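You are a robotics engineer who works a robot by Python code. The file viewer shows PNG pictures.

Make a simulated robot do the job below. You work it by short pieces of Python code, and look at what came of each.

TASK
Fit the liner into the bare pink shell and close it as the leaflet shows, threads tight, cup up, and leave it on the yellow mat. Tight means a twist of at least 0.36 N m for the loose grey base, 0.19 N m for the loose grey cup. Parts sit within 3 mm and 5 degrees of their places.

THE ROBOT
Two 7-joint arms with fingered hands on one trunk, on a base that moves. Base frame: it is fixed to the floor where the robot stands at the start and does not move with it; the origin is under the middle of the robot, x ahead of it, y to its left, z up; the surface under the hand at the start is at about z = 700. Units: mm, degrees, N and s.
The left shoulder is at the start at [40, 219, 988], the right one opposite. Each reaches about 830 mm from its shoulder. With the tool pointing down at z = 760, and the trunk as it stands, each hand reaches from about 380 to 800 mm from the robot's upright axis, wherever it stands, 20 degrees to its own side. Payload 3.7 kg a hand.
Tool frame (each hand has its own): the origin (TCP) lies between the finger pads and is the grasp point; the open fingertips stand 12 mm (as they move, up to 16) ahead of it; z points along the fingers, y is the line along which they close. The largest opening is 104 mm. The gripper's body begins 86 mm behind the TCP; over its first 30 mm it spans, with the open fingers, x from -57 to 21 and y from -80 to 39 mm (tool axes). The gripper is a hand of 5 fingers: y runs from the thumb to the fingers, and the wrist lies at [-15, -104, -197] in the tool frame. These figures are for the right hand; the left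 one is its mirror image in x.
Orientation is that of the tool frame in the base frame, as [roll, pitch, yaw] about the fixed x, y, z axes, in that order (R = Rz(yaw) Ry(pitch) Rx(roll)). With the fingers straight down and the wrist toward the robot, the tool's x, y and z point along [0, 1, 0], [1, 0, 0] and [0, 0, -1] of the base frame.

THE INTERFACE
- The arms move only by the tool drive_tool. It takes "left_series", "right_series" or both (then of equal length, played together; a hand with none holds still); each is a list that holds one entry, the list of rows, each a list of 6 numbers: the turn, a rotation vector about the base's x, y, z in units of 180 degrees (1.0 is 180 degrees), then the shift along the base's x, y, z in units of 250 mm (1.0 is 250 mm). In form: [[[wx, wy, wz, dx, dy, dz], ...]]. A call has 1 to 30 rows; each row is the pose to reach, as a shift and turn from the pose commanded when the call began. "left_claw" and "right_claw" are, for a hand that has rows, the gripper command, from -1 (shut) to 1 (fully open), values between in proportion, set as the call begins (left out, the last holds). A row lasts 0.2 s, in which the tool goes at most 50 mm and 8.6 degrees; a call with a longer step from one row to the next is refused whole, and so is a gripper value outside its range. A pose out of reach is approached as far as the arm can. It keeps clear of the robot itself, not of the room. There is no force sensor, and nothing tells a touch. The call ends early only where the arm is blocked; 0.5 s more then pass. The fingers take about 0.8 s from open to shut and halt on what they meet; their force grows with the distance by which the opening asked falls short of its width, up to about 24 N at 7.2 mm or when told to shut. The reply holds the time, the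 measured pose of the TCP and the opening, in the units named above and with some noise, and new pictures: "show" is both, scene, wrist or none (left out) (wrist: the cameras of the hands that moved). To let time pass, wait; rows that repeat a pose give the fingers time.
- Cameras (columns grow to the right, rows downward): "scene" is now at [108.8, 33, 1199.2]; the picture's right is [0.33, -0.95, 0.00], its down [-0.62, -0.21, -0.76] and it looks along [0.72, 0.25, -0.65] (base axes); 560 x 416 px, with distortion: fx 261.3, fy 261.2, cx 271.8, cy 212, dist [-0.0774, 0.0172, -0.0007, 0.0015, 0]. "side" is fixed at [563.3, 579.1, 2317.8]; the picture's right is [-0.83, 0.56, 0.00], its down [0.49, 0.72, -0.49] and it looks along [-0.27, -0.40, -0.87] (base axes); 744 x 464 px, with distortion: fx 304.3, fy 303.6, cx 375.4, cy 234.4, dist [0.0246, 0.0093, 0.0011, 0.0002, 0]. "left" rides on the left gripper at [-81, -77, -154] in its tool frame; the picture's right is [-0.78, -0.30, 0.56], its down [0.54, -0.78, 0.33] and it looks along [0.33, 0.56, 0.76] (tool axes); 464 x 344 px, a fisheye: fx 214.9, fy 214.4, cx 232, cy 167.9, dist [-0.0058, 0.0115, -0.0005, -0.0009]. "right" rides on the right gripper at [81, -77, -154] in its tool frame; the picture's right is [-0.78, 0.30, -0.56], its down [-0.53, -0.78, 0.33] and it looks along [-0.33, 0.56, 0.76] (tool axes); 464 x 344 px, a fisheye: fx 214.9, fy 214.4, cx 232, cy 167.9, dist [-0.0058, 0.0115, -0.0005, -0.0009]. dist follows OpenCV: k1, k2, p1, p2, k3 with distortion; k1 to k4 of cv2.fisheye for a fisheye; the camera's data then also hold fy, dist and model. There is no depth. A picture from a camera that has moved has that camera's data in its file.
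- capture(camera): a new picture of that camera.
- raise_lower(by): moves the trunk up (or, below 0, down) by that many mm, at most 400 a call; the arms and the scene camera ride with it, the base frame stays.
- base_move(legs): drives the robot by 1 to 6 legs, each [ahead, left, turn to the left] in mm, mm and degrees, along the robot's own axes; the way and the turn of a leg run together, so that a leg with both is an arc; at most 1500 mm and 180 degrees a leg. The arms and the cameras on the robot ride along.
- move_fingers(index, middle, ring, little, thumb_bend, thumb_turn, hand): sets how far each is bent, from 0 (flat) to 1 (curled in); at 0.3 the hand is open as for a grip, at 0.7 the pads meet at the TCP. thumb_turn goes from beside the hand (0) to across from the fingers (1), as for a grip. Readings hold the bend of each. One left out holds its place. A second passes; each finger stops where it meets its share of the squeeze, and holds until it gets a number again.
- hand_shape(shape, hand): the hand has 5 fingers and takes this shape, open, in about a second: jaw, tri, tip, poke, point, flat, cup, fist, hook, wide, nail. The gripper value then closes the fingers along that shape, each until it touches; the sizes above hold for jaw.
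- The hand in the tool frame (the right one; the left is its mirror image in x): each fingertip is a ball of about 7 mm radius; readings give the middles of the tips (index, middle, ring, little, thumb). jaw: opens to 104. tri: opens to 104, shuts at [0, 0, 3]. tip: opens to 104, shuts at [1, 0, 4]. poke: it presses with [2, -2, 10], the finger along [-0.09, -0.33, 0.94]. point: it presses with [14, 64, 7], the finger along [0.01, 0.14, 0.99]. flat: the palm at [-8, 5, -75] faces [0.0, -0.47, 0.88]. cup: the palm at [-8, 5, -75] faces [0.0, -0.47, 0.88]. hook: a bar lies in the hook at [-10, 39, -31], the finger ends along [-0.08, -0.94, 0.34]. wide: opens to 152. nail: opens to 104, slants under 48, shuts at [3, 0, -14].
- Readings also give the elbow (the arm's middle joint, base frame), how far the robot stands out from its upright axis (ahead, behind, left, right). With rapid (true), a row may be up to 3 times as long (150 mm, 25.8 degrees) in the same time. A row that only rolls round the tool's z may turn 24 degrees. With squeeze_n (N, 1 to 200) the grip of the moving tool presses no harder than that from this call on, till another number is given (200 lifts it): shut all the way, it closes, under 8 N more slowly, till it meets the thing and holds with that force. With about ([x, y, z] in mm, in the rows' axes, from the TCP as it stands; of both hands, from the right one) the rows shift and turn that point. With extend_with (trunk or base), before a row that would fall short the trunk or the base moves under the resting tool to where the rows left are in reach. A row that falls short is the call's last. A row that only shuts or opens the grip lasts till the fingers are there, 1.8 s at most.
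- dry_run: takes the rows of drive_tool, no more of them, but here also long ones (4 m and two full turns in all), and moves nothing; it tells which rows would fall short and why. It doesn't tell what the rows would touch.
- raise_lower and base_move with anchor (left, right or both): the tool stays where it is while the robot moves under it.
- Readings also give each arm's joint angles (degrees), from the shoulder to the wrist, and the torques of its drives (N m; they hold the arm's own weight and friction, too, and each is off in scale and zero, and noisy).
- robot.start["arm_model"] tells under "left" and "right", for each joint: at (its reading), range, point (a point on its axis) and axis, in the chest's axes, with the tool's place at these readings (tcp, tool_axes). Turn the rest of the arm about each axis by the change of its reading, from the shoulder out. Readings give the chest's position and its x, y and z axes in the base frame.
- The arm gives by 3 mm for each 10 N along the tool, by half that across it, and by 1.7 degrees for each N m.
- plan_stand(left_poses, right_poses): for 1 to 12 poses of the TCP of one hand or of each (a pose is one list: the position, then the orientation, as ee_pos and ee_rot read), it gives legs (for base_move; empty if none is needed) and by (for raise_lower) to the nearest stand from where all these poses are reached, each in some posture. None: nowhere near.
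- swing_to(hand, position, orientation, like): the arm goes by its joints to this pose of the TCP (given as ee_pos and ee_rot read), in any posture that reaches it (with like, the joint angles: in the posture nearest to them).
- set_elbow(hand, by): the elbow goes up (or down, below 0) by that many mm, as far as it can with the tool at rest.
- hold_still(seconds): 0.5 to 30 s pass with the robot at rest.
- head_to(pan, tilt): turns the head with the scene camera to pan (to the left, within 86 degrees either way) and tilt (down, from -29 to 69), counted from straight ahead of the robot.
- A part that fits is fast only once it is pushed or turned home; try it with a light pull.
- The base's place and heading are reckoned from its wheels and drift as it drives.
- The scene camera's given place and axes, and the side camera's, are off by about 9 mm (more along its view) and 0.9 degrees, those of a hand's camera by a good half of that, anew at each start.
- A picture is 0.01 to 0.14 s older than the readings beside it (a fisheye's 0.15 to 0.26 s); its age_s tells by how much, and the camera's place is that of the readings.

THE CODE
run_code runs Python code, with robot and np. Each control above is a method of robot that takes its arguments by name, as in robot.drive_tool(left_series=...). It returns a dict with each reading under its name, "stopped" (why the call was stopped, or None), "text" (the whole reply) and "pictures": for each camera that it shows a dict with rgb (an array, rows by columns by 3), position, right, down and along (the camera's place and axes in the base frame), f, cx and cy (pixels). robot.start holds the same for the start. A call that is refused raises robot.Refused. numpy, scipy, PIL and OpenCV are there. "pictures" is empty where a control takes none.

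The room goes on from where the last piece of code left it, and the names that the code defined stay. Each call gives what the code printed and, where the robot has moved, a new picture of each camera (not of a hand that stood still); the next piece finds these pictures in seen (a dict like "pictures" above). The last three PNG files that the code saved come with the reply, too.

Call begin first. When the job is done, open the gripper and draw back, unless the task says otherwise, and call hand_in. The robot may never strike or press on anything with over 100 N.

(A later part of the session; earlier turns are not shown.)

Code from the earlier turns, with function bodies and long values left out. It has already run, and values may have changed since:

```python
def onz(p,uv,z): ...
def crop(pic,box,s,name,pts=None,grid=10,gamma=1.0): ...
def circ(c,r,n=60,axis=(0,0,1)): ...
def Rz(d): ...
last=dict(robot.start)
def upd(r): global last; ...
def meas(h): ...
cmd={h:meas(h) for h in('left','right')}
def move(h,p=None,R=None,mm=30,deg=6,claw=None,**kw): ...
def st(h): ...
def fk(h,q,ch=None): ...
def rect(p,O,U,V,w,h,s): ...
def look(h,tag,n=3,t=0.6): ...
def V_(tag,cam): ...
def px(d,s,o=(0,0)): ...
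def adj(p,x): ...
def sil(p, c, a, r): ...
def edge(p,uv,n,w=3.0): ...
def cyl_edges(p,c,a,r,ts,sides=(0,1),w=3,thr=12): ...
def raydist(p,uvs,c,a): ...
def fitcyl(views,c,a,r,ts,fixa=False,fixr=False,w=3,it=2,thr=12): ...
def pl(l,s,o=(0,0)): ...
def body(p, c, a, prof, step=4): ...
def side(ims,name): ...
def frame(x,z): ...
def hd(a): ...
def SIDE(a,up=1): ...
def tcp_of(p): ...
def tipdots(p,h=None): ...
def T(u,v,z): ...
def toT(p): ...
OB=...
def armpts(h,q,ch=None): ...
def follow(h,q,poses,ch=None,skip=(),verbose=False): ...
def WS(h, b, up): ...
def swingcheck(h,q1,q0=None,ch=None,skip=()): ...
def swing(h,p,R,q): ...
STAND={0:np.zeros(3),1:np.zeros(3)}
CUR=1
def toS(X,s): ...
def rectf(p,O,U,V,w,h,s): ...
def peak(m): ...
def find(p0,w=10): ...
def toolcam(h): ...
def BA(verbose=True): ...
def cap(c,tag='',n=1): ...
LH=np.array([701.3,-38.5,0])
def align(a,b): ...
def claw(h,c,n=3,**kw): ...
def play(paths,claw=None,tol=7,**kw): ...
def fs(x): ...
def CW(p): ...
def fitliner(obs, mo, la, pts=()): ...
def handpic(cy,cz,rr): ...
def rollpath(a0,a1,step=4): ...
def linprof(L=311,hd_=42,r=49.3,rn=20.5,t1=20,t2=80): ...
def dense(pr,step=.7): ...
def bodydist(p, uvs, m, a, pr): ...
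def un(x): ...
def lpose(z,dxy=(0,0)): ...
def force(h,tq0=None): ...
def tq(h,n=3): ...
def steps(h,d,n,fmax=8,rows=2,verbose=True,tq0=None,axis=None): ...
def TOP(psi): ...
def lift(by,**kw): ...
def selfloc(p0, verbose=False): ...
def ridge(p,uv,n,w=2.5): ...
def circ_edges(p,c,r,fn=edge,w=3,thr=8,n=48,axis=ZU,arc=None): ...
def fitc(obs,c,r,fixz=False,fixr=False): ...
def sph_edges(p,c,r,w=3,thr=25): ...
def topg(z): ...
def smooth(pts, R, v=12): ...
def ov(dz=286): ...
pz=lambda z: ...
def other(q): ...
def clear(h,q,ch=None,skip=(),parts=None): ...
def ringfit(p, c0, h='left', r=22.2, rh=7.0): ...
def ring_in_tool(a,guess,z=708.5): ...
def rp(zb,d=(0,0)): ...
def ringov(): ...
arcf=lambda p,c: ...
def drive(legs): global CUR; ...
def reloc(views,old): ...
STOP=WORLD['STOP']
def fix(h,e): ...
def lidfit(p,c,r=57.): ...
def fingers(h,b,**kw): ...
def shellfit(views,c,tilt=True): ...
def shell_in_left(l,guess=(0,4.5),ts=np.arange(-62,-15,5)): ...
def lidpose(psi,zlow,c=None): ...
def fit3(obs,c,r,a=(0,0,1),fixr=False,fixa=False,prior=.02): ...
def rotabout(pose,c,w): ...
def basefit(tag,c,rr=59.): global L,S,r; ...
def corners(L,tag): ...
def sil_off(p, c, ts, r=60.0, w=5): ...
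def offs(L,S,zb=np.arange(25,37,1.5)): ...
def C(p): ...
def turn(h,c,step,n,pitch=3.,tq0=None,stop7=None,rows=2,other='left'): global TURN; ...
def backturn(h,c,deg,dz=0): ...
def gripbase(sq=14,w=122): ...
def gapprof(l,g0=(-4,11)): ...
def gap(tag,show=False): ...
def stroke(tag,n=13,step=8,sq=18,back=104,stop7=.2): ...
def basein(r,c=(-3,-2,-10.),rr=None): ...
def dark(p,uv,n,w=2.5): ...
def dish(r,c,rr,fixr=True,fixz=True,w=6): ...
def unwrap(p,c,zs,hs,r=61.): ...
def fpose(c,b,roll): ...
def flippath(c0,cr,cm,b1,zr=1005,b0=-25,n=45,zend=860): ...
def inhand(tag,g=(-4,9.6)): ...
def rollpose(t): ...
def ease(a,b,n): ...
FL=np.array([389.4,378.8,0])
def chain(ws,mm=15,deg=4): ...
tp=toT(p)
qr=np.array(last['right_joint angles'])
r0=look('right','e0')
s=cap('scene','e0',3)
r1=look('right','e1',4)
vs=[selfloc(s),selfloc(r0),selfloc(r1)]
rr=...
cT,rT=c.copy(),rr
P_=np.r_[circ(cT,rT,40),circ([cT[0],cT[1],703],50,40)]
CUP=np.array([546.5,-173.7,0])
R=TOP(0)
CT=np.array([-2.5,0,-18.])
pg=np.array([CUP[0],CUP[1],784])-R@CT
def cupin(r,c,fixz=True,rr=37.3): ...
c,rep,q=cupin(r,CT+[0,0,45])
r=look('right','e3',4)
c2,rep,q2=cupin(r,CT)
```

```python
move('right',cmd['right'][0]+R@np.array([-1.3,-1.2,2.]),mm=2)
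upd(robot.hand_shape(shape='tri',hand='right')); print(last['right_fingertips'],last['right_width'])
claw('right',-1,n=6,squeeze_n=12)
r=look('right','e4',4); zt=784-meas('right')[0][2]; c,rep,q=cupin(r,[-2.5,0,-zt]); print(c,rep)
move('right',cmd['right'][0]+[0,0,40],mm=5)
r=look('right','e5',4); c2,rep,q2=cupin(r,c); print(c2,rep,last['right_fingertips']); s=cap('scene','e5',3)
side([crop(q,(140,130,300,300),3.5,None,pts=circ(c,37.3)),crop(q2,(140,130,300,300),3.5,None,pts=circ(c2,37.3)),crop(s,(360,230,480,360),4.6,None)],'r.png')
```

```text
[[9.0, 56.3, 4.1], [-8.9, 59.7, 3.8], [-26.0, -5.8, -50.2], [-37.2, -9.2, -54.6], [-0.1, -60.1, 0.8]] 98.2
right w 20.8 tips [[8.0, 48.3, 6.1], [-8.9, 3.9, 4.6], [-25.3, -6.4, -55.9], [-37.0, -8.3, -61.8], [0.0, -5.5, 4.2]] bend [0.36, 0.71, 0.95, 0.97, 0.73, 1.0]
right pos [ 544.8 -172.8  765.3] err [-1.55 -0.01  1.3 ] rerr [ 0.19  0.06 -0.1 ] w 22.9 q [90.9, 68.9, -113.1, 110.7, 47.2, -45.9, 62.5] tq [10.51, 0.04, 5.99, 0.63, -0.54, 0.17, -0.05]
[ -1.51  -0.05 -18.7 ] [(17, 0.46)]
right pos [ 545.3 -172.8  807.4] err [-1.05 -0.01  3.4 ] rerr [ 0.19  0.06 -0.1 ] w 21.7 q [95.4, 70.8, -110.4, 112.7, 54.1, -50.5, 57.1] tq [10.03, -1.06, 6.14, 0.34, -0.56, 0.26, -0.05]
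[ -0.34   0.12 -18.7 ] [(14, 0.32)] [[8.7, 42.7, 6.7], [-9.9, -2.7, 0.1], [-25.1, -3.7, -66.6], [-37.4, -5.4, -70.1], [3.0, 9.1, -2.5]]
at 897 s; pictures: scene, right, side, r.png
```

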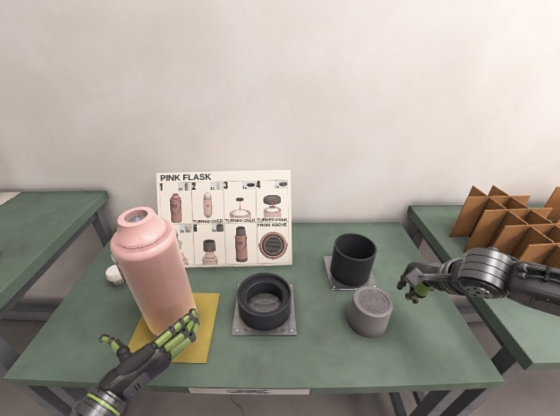

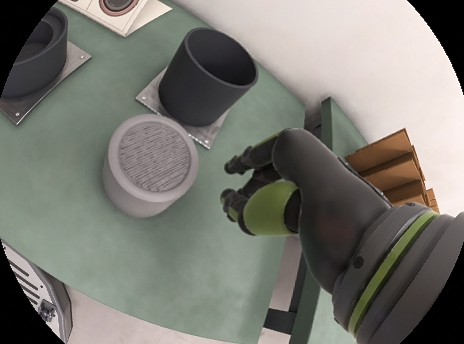

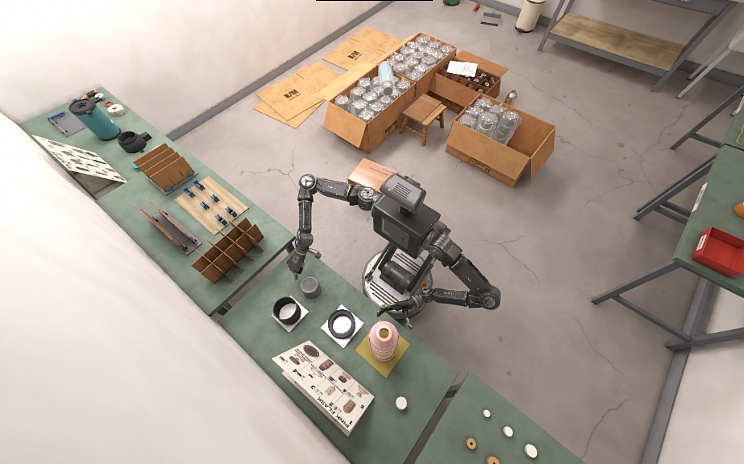

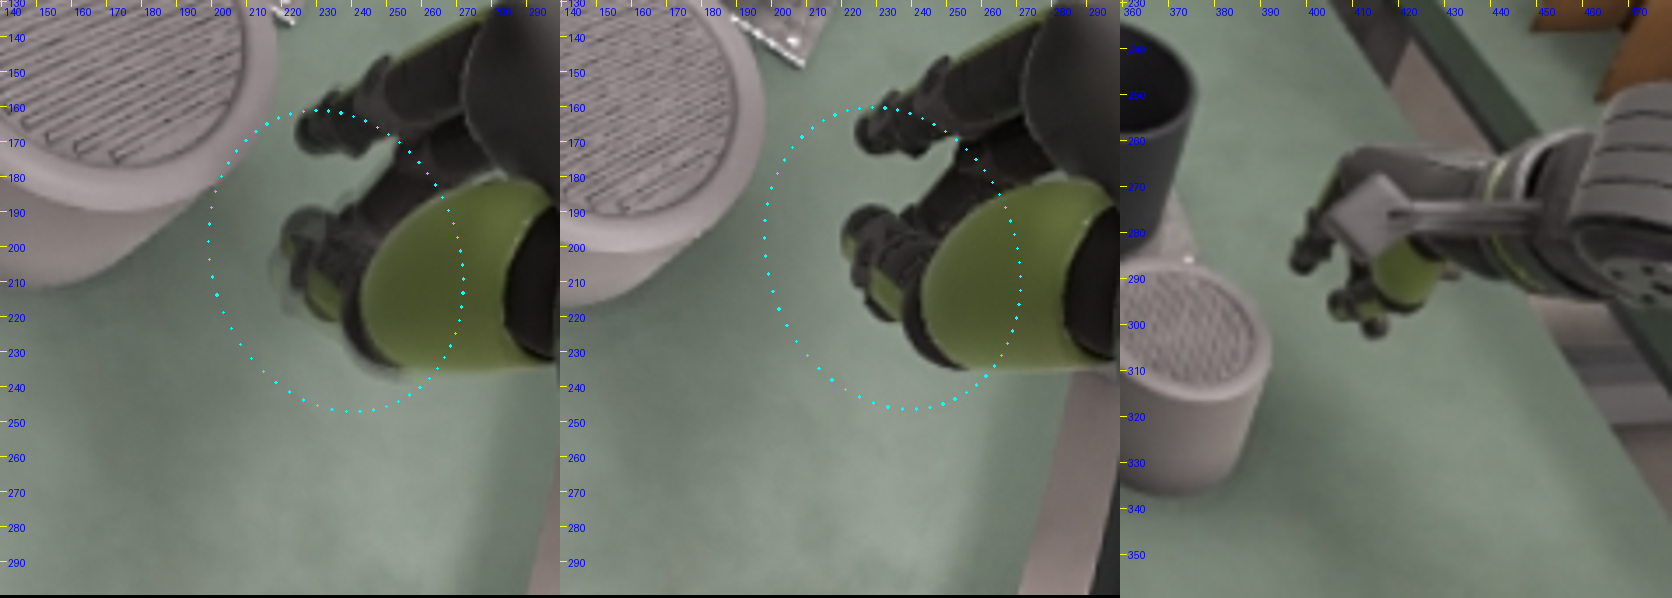

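```python
move('right',cmd['right'][0]+[0,0,90],mm=15)
upd(robot.hand_shape(shape='wide',hand='right')); claw('right',124/76-1,n=3)
r1=look('right','e6',4); s=cap('scene','e6',3)
vs=[selfloc(s),selfloc(r1),selfloc(V_('e5','right'))]
c=np.array(onz(vs[0],(371,301),784)).ravel(); print(c); rr=37.4
for it in range(4):
    c,rr,rep=fitc([(p,circ_edges(p,c,rr,edge,4 if it<2 else 2,5)) for p in vs],c,rr,fixr=True,fixz=it<2); print(c,rr,rep)
print(toT(c),toT(LH))
P_=np.r_[circ(c,rr,40),circ([c[0],c[1],703],49.5,40)]
side([crop(vs[0],(320,250,420,350),7,None,pts=P_),crop(vs[1],(70,80,240,250),4.1,None,pts=P_)],'s.png')
```

```text
right w 124.8 tips [[6.1, 68.9, -2.8], [-10.7, 69.3, -2.0], [-27.7, 68.8, -6.8], [-43.4, 66.0, -26.4], [0.1, -69.2, -3.4]] bend [0.25, 0.25, 0.24, 0.18, 0.0, 1.0]
right pos [ 543.7 -172.2  895.7] err [-2.65  0.59  1.7 ] rerr [ 0.19  0.06 -0.1 ] w 124.8 q [106.6, 72.5, -105.9, 114.9, 67.4, -61.3, 49.0] tq [9.98, -2.65, 6.37, -0.38, -0.58, 0.34, -0.06]
[535.31 -87.23 784.  ]
[534.12 -84.94 784.  ] 37.4 [(41, 4.14), (43, 2.36), (37, 1.42)]
[534.16 -84.39 784.  ] 37.4 [(44, 4.1), (39, 1.46), (42, 1.64)]
[534.55 -84.21 782.08] 37.4 [(33, 0.92), (31, 0.47), (30, 0.68)]
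[534.76 -84.25 781.3 ] 37.4 [(33, 0.7), (34, 0.54), (33, 0.68)]
[ 486.76 -236.91  781.3 ] [ 660.3  -241.64    0.  ]
at 904 s; pictures: scene, right, side, s.png
```

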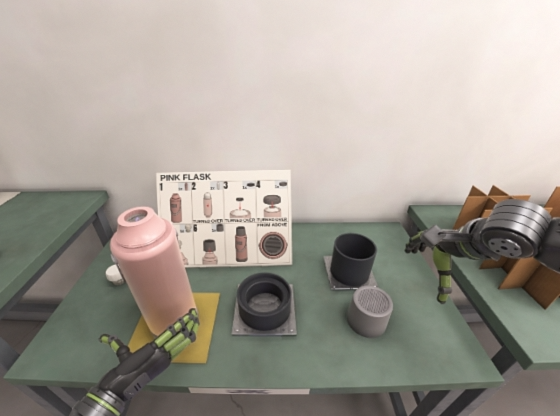

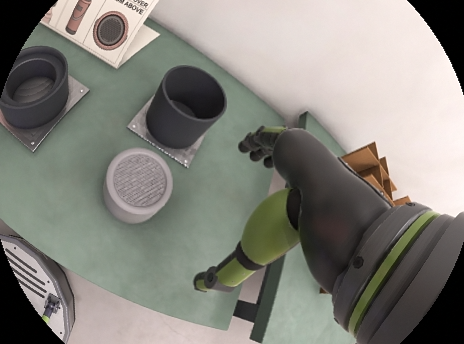

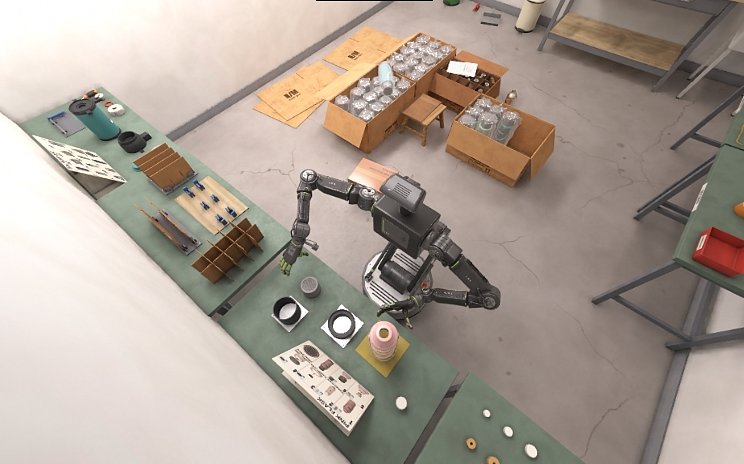

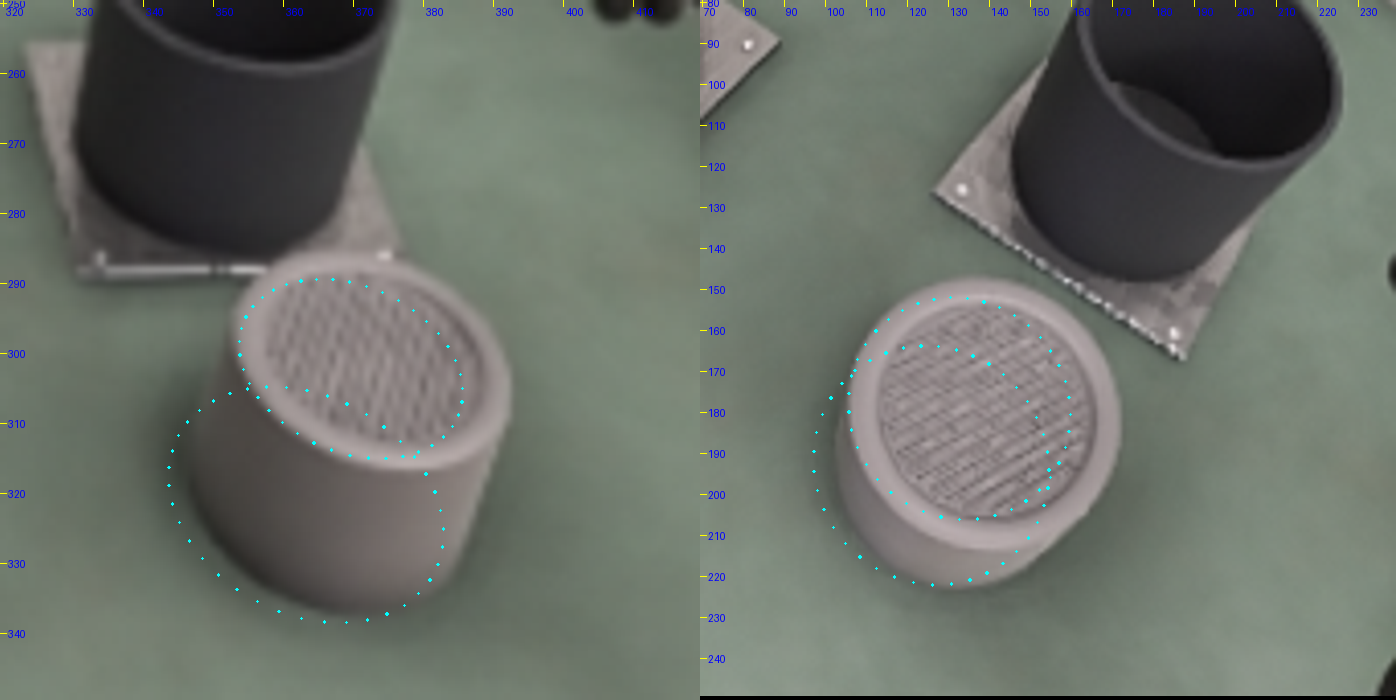

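```python
c=np.array(onz(vs[1],(139,179.5),784)).ravel(); print(c)
for it in range(3):
    c,rr,rep=fitc([(p,circ_edges(p,c,37.4,edge,2.2,5)) for p in vs],c,37.4,fixr=True,fixz=it<1); print(c,rep)
CUP=np.array([c[0],c[1],0]); OB['cup']=(CUP.copy(),50,785); R=TOP(0); CT=np.array([-4,-1.,-18.])
pg=np.array([CUP[0],CUP[1],784])-R@CT
q,mm,cl,Q=follow('right',np.array(last['right_joint angles']),chain([cmd['right'],(pg+[0,0,45],R),(pg,R)]),skip=('cup',)); print(q,mm,cl)
move('right',pg+[0,0,100],R,mm=20); move('right',pg+[0,0,43],R,mm=15)
r=look('right','e7',4); zt=meas('right')[0][2]-784; c,rep,q=cupin(r,[CT[0],CT[1],zt]); print(c,rep)
crop(q,(140,110,320,300),4.5,'r.png',pts=circ(c,37.3))
```

```text
[538.69 -90.88 784.  ]
[539.81 -92.08 784.  ] [(46, 0.34), (48, 0.16), (27, 0.29)]
[540.41 -92.28 783.03] [(47, 0.46), (48, 0.33), (46, 0.27)]
[540.44 -92.3  782.98] [(47, 0.48), (48, 0.34), (48, 0.27)]
[  89.42   55.46 -111.12  110.4    43.51  -54.14   74.98] 28.91482957684967 (18, 'fing', 'lholder')
right pos [538.2 -88.9 808.6] err [-2.03 -0.72 -0.4 ] rerr [ 0.16  0.15 -0.1 ] w 124.8 q [95.6, 57.3, -110.2, 113.1, 50.5, -57.3, 70.9] tq [12.34, 0.01, 6.05, 0.1, -0.7, 0.08, -0.06]
[-5.79  1.05 24.6 ] [(48, 0.34)]
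at 907 s; pictures: scene, right, side, r.png
```

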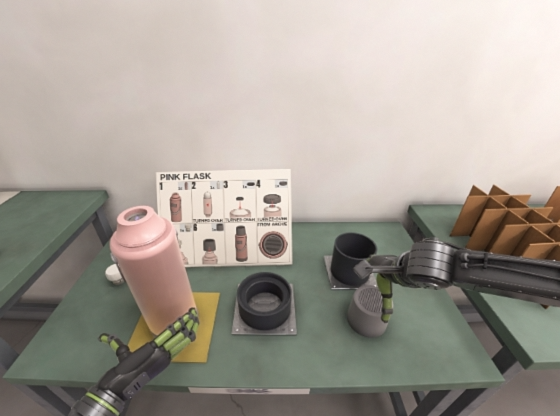

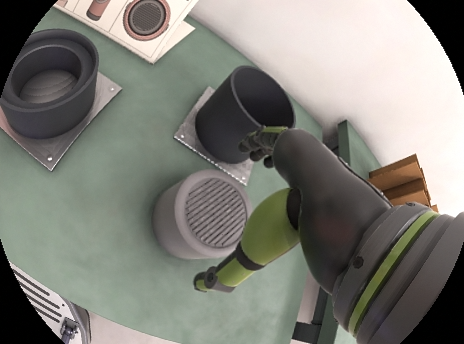

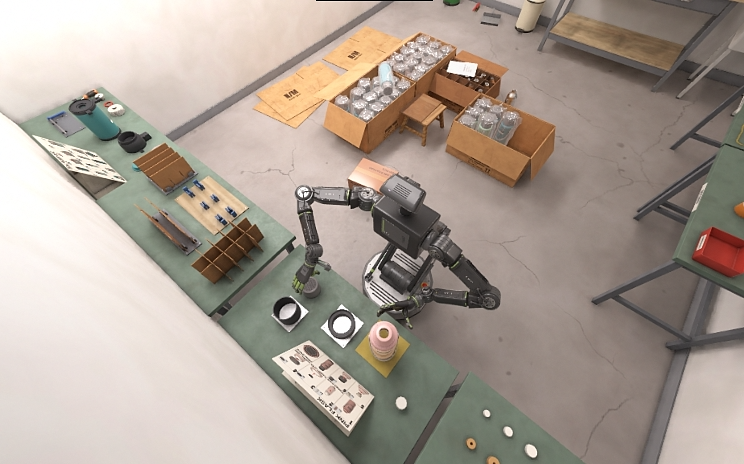

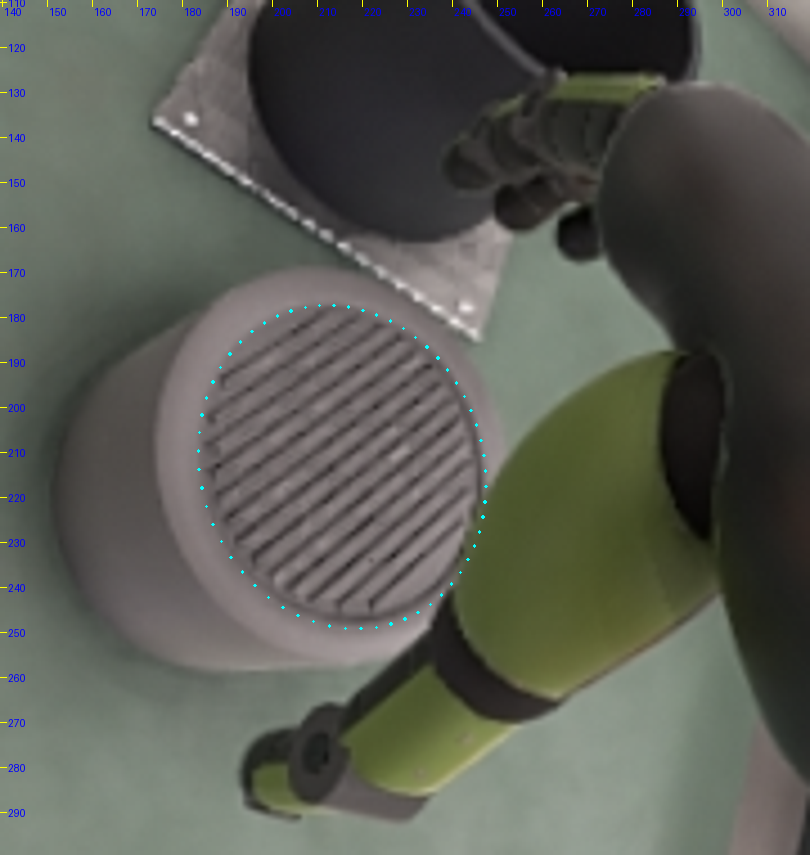

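```python
move('right',cmd['right'][0]+R@np.array([-1,0.5,0])+[0,0,-43.5],mm=7)
claw('right',104/76-1,n=4,squeeze_n=12)
r=look('right','e8',3); zt=meas('right')[0][2]-783.5; c,rep,q=cupin(r,[-5,0,zt]); print(c,rep)
claw('right',95/76-1,n=4)
r=look('right','e9',3); c2,rep,q2=cupin(r,c); print(c2,rep)
side([crop(q,(140,120,310,300),4,None,pts=circ(c,37.3)),crop(q2,(140,120,310,300),4,None,pts=circ(c2,37.3))],'r.png')
```

```text
right w 102.5 tips [[5.6, 59.4, 3.6], [-10.6, 58.7, 3.3], [-28.5, 60.0, -0.2], [-43.1, 57.6, -19.1], [1.2, -60.3, 1.1]] bend [0.3, 0.3, 0.3, 0.31, 0.32, 0.97]
right pos [540.2 -87.  767.3] err [-0.8   1.99  1.8 ] rerr [ 0.07  0.12 -0.1 ] w 102.5 q [89.7, 55.9, -110.8, 110.4, 44.3, -54.1, 74.0] tq [12.44, -0.07, 5.91, 0.52, -0.7, 0.07, -0.06]
[ -5.65  -1.79 -16.2 ] [(33, 0.3)]
right w 94.3 tips [[6.5, 56.9, 4.2], [-10.8, 53.4, 4.0], [-27.1, 50.7, 0.1], [-43.0, 50.6, -16.1], [-0.5, -53.0, 2.8]] bend [0.33, 0.34, 0.36, 0.37, 0.34, 0.98]
right pos [540.6 -86.7 767.8] err [-0.4   2.29  2.3 ] rerr [ 0.22 -0.04 -0.1 ] w 94.9 q [89.7, 55.9, -110.7, 110.4, 44.1, -54.1, 74.2] tq [11.16, 0.79, 5.27, 0.91, -0.53, -0.01, -0.04]
[ -6.48  -1.77 -16.2 ] [(32, 0.48)]
at 914 s; pictures: scene, right, side, r.png
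```

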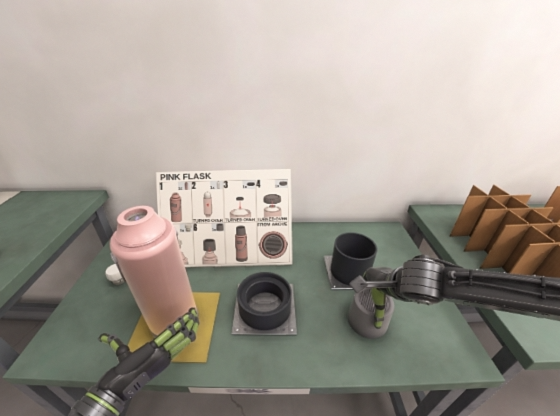

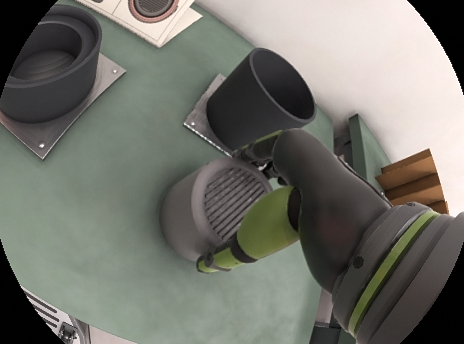

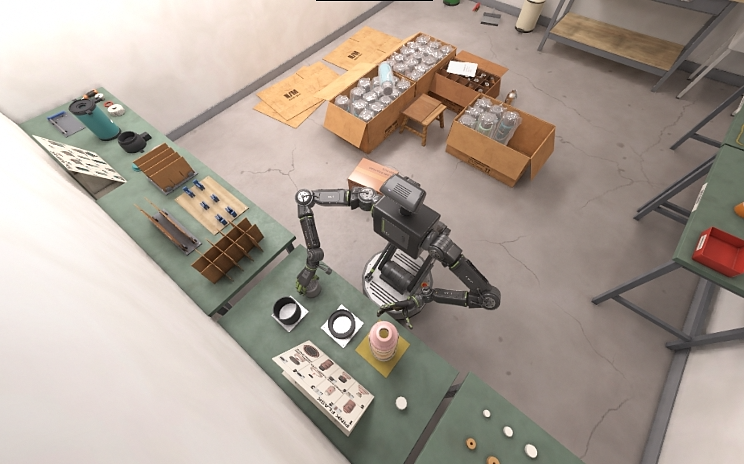

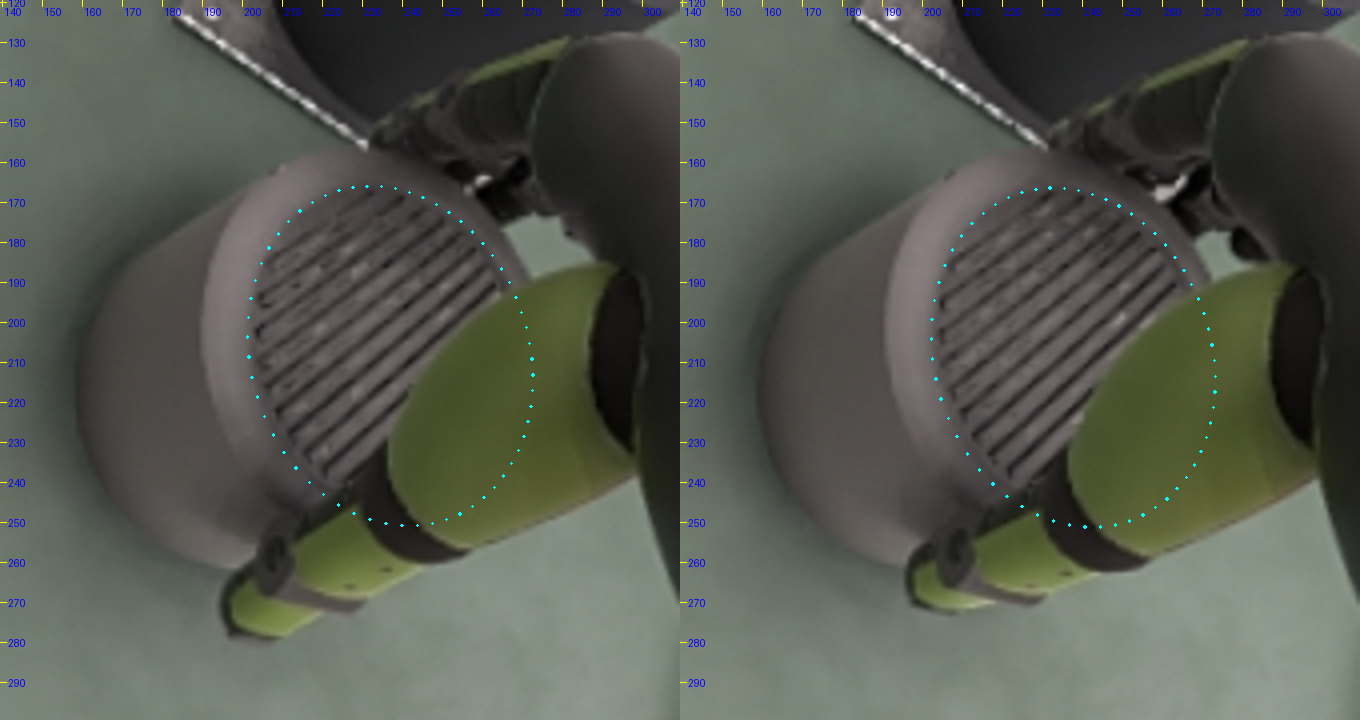

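```python
fingers('right',.52,little=.25); st('right')
r=look('right','f0',3); c,rep,q=cupin(r,c2); print(c,rep)
if last['right_width']>80:
    move('right',cmd['right'][0]+[0,0,40],mm=5)
    r=look('right','f1',4); c2,rep,q2=cupin(r,c); print(c2,rep,last['right_fingertips']); print(cupin(r,c2,fixz=False)[:2]); s=cap('scene','f1',3)
    P_=np.r_[circ(c2,37.3),circ(c2+[0,0,81],49.5)]
    side([crop(q,(140,120,310,300),3.5,None,pts=P_),crop(q2,(140,120,310,300),3.5,None,pts=P_),crop(s,(330,220,450,360),4.5,None)],'r.png')
```

```text
right w 97.9 [[7.5, 54.0, 4.7], [-11.6, 48.3, 3.8], [-29.0, 43.2, 0.4], [-44.7, 60.9, -22.4], [1.6, -58.5, 1.4]]
right pos [540.3 -87.  767.5] err [-0.7   1.99  2.  ] rerr [ 0.1   0.03 -0.1 ] w 97.9 q [89.7, 55.9, -110.8, 110.4, 44.4, -54.1, 74.0] tq [11.77, -0.07, 5.37, 0.78, -0.5, -0.03, -0.04]
right pos [540.3 -87.  767.5] err [-0.7   1.99  2.  ] rerr [ 0.1   0.03 -0.1 ] w 98.1 q [89.7, 55.9, -110.8, 110.4, 44.3, -54.1, 74.0] tq [11.71, 0.21, 5.28, 0.69, -0.48, 0.02, -0.06]
[ -6.7   -4.64 -16.2 ] [(28, 0.48)]
right pos [540.2 -88.8 806.2] err [-0.8   0.19  0.7 ] rerr [-0.06  0.19  0.  ] w 98.1 q [94.1, 57.3, -109.2, 112.5, 49.8, -57.1, 70.6] tq [12.38, -0.11, 6.24, 0.14, -0.73, 0.12, -0.05]
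[ -6.53  -7.42 -16.2 ] [(33, 0.39)] [[8.0, 53.3, 5.7], [-11.6, 48.3, 3.8], [-29.2, 41.5, 0.3], [-44.7, 60.9, -22.4], [0.5, -60.2, 2.5]]
(array([ -6.93,  -6.45, -14.66]), [(31, 0.34)])
at 918 s; pictures: scene, right, side, r.png
```

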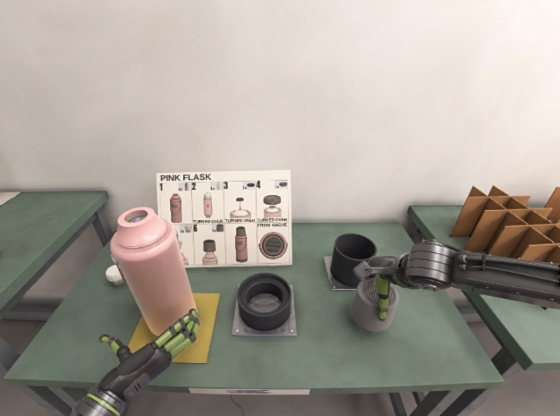

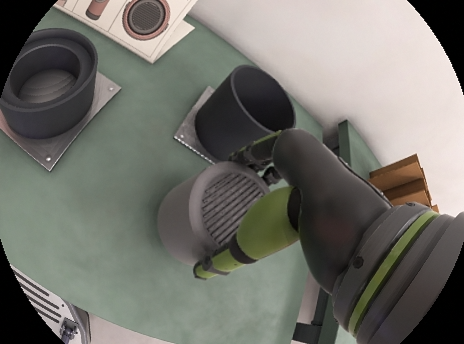

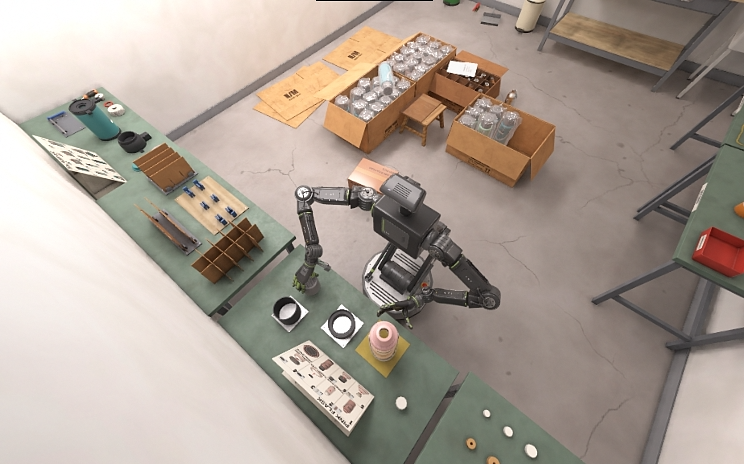

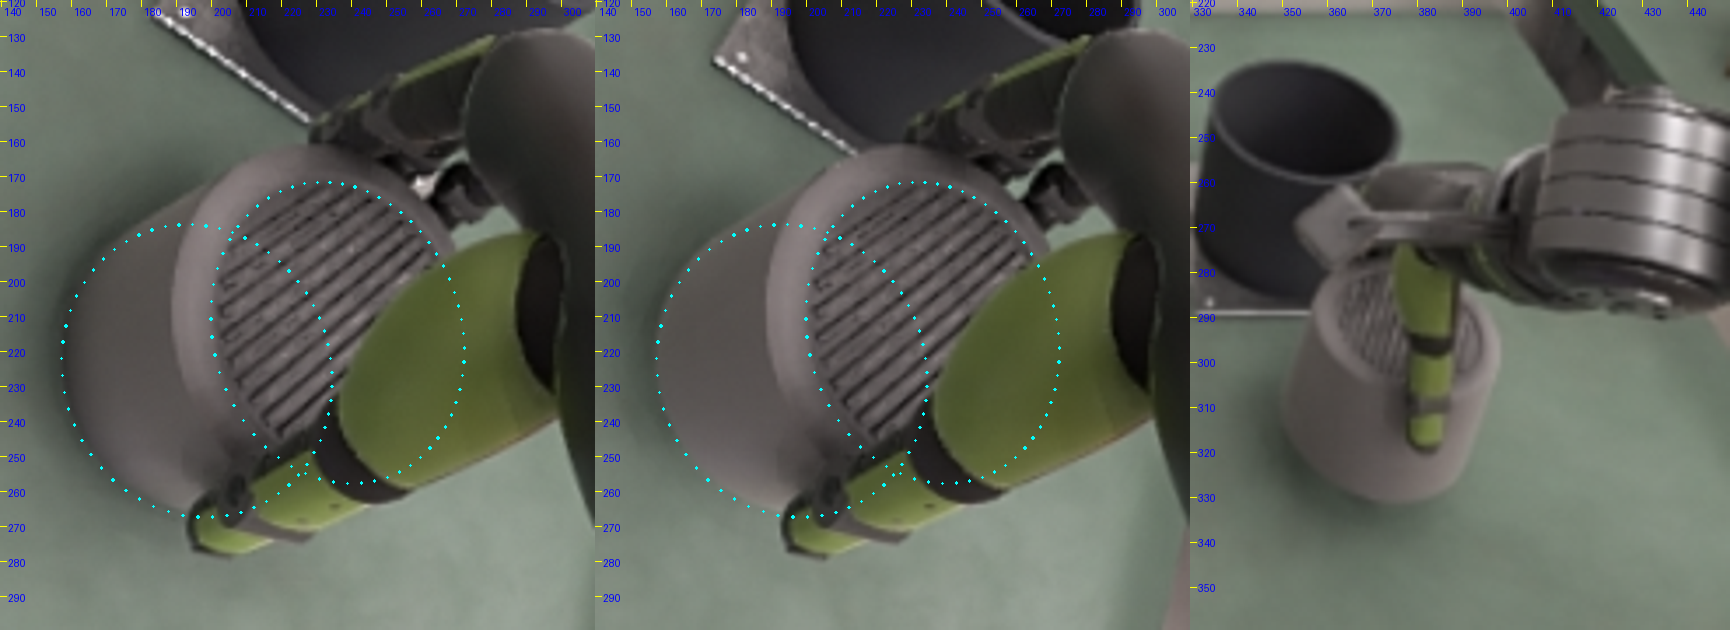

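```python
CT=np.array([-6.7,-7.,-15.5])
move('right',cmd['right'][0]+[0,0,90],mm=15); move('right',T(490,-260,1020),mm=20); st('right'); st('left')
print(CUR,STAND,last['robot x, y, heading'],last['chest position'])
```

```text
right pos [ 543.  -104.6 1023.2] err [-1.61  0.78  3.2 ] rerr [-0.06  0.19  0.  ] w 98.0 q [116.8, 58.4, -96.7, 107.7, 80.1, -77.0, 50.6] tq [12.27, -3.68, 6.33, -1.85, -0.65, 0.27, -0.07]
left pos [304.7 341.4 850.4] err [-1.18  1.12  0.4 ] rerr [-0.17  0.06  0.09] w 151.9 q [6.4, 73.8, -59.2, 135.1, -72.1, -48.7, 25.1] tq [4.28, 8.45, 4.22, 4.62, -0.71, -0.51, 0.13]
3 {0: array([0., 0., 0.]), 1: array([ 0.05, -3.07, -0.28]), 2: array([ 0.87, -3.1 , -0.31]), 3: array([ 0.6 , -2.96, -0.18])} [-16.7, -3.0, 16.6] [-16.2, -7.5, 1076.4]
at 921 s; pictures: scene, right, side
```

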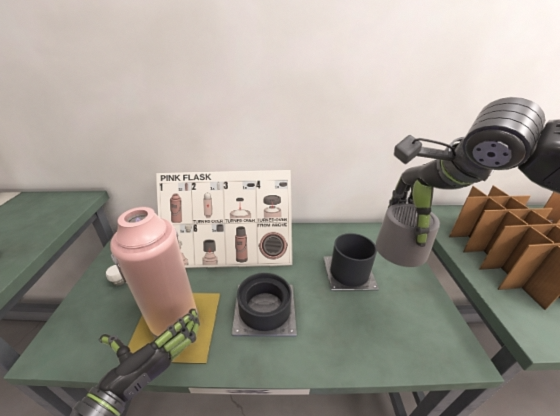

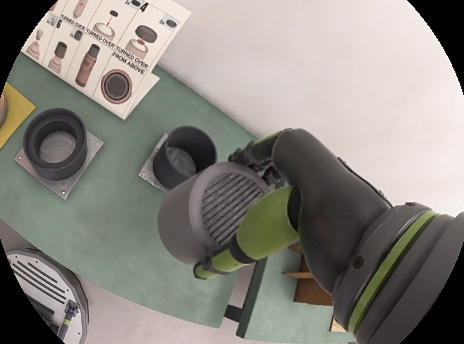

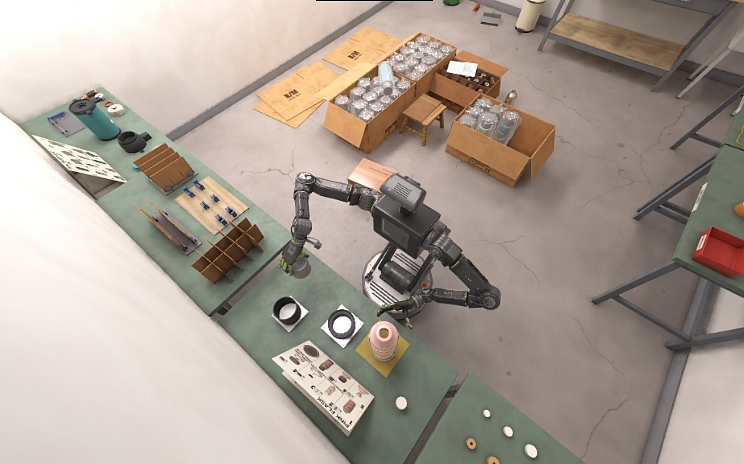

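```python
sd=CW(cap('side','g0',3))
b=np.array(last['robot x, y, heading']); h=np.radians(b[2]); fw=np.array([np.cos(h),np.sin(h),0]); lf=np.array([-np.sin(h),np.cos(h),0]); b0=np.array([b[0],b[1],0])
P_=np.r_[circ(b0,300,40),circ(b0-55*fw+230*lf,300,40),circ(b0-55*fw+230*lf,450,60)]
crop(sd,(270,120,560,420),3.4,'sd.png',pts=P_,grid=50)
print(last['stands out'])
```

```text
[580.0, 392.0, 589.0, 548.0]
at 921 s; pictures: sd.png
```

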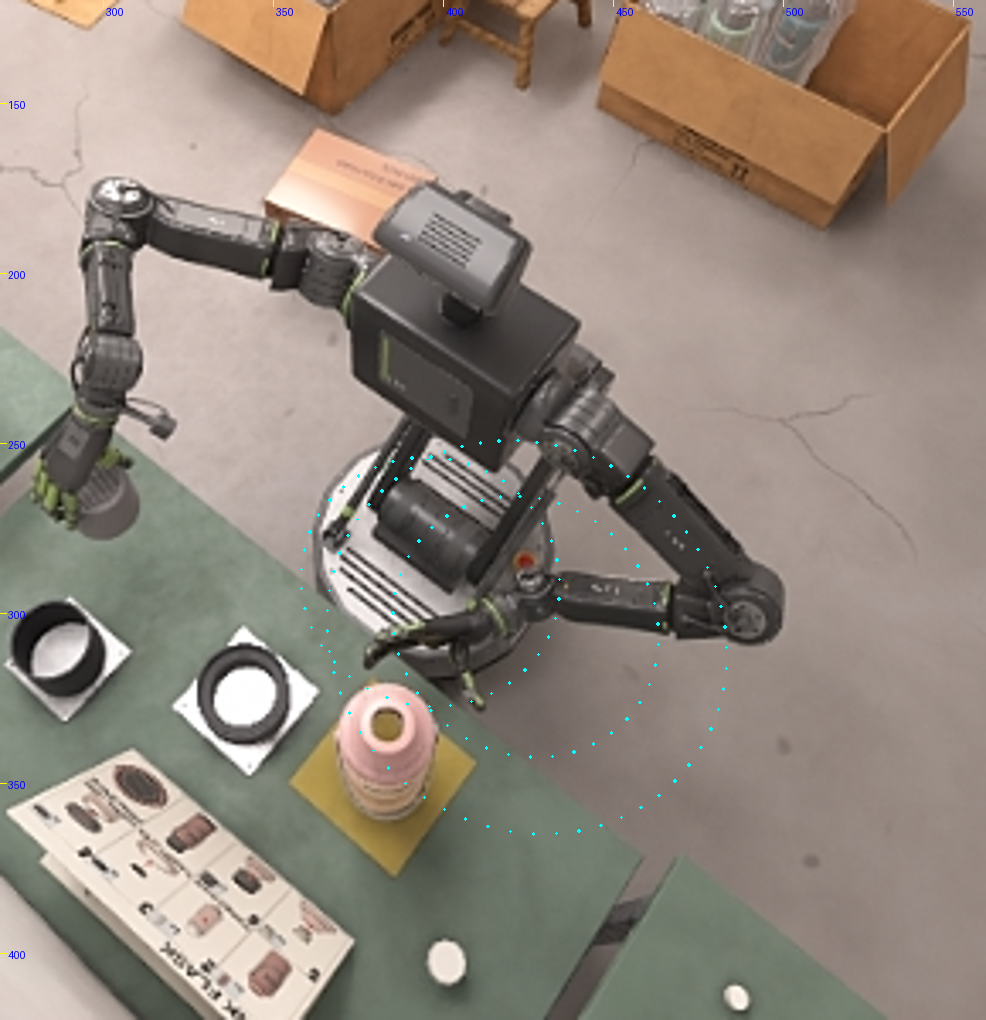

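```python
old=CUR
drive([[-60,0,0],[0,230,0]])
print(last['robot x, y, heading'])
s=cap('scene','g1',4); r=cap('right','g1',4); l=cap('left','g1',3)
reloc([s,r],old)
a,b=STAND[old],STAND[CUR]; o=np.array([500,100,0.]); FL=Rz(b[2]-a[2])@(FL-o-[a[0],a[1],0])+o+[b[0],b[1],0]
OB.pop('lid'); OB.pop('cup'); OB['flask']=(FL.copy(),62,1047); print(FL,STOP,OB)
vs=[selfloc(s),selfloc(r),CW(l)]
print(fitcyl(vs,[FL[0],FL[1],866],[0,0,1],60,np.r_[np.arange(-110,-50,6),np.arange(60,105,5)],fixr=True,w=5,it=3,thr=10))
crop(vs[0],(130,150,330,360),4.5,'s.png',pts=np.r_[circ([FL[0],FL[1],1047],30),circ([STOP[0],STOP[1],756],24)])
```

```text
['robot x, y, heading: [-140.8, 197.2, 17.3]', 'stands out: [580.0, 392.0, 590.0, 547.0]']
left pos [178.5 547.5 851.7] err [0.94 3.   1.7 ] rerr [-0.08  0.01 -0.41] w 151.9 q [6.4, 73.8, -59.2, 135.1, -72.1, -48.7, 25.1] tq [4.4, 7.62, 4.38, 4.52, -0.73, -0.52, 0.14]
right pos [ 417.9  102.4 1022.3] err [-3.81  0.61  2.3 ] rerr [-0.03  0.1  -0.6 ] w 98.0 q [116.8, 58.4, -96.7, 107.7, 80.0, -77.0, 50.6] tq [11.82, -2.78, 6.15, -1.63, -0.69, 0.35, -0.05]
[-140.8, 197.3, 17.3]
stand [-1.56  1.24  0.04] was [ 0.6  -2.96 -0.18] [15, 19]
[386.16 382.58   0.  ] [450.72 628.75   0.  ] {'shell': (array([501.96, 173.12,   0.  ]), 62, 763), 'lholder': (array([700.45, -33.05,   0.  ]), 60, 815), 'stop': (array([450.72, 628.75,   0.  ]), 25, 757), 'flask': (array([386.16, 382.58,   0.  ]), 62, 1047)}
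(array([386.34, 382.31, 866.  ]), array([-0.,  0.,  1.]), 60, [(33, 0.32), (37, 0.25), (36, 0.81)])
at 925 s; pictures: scene, right, left, side, s.png
```

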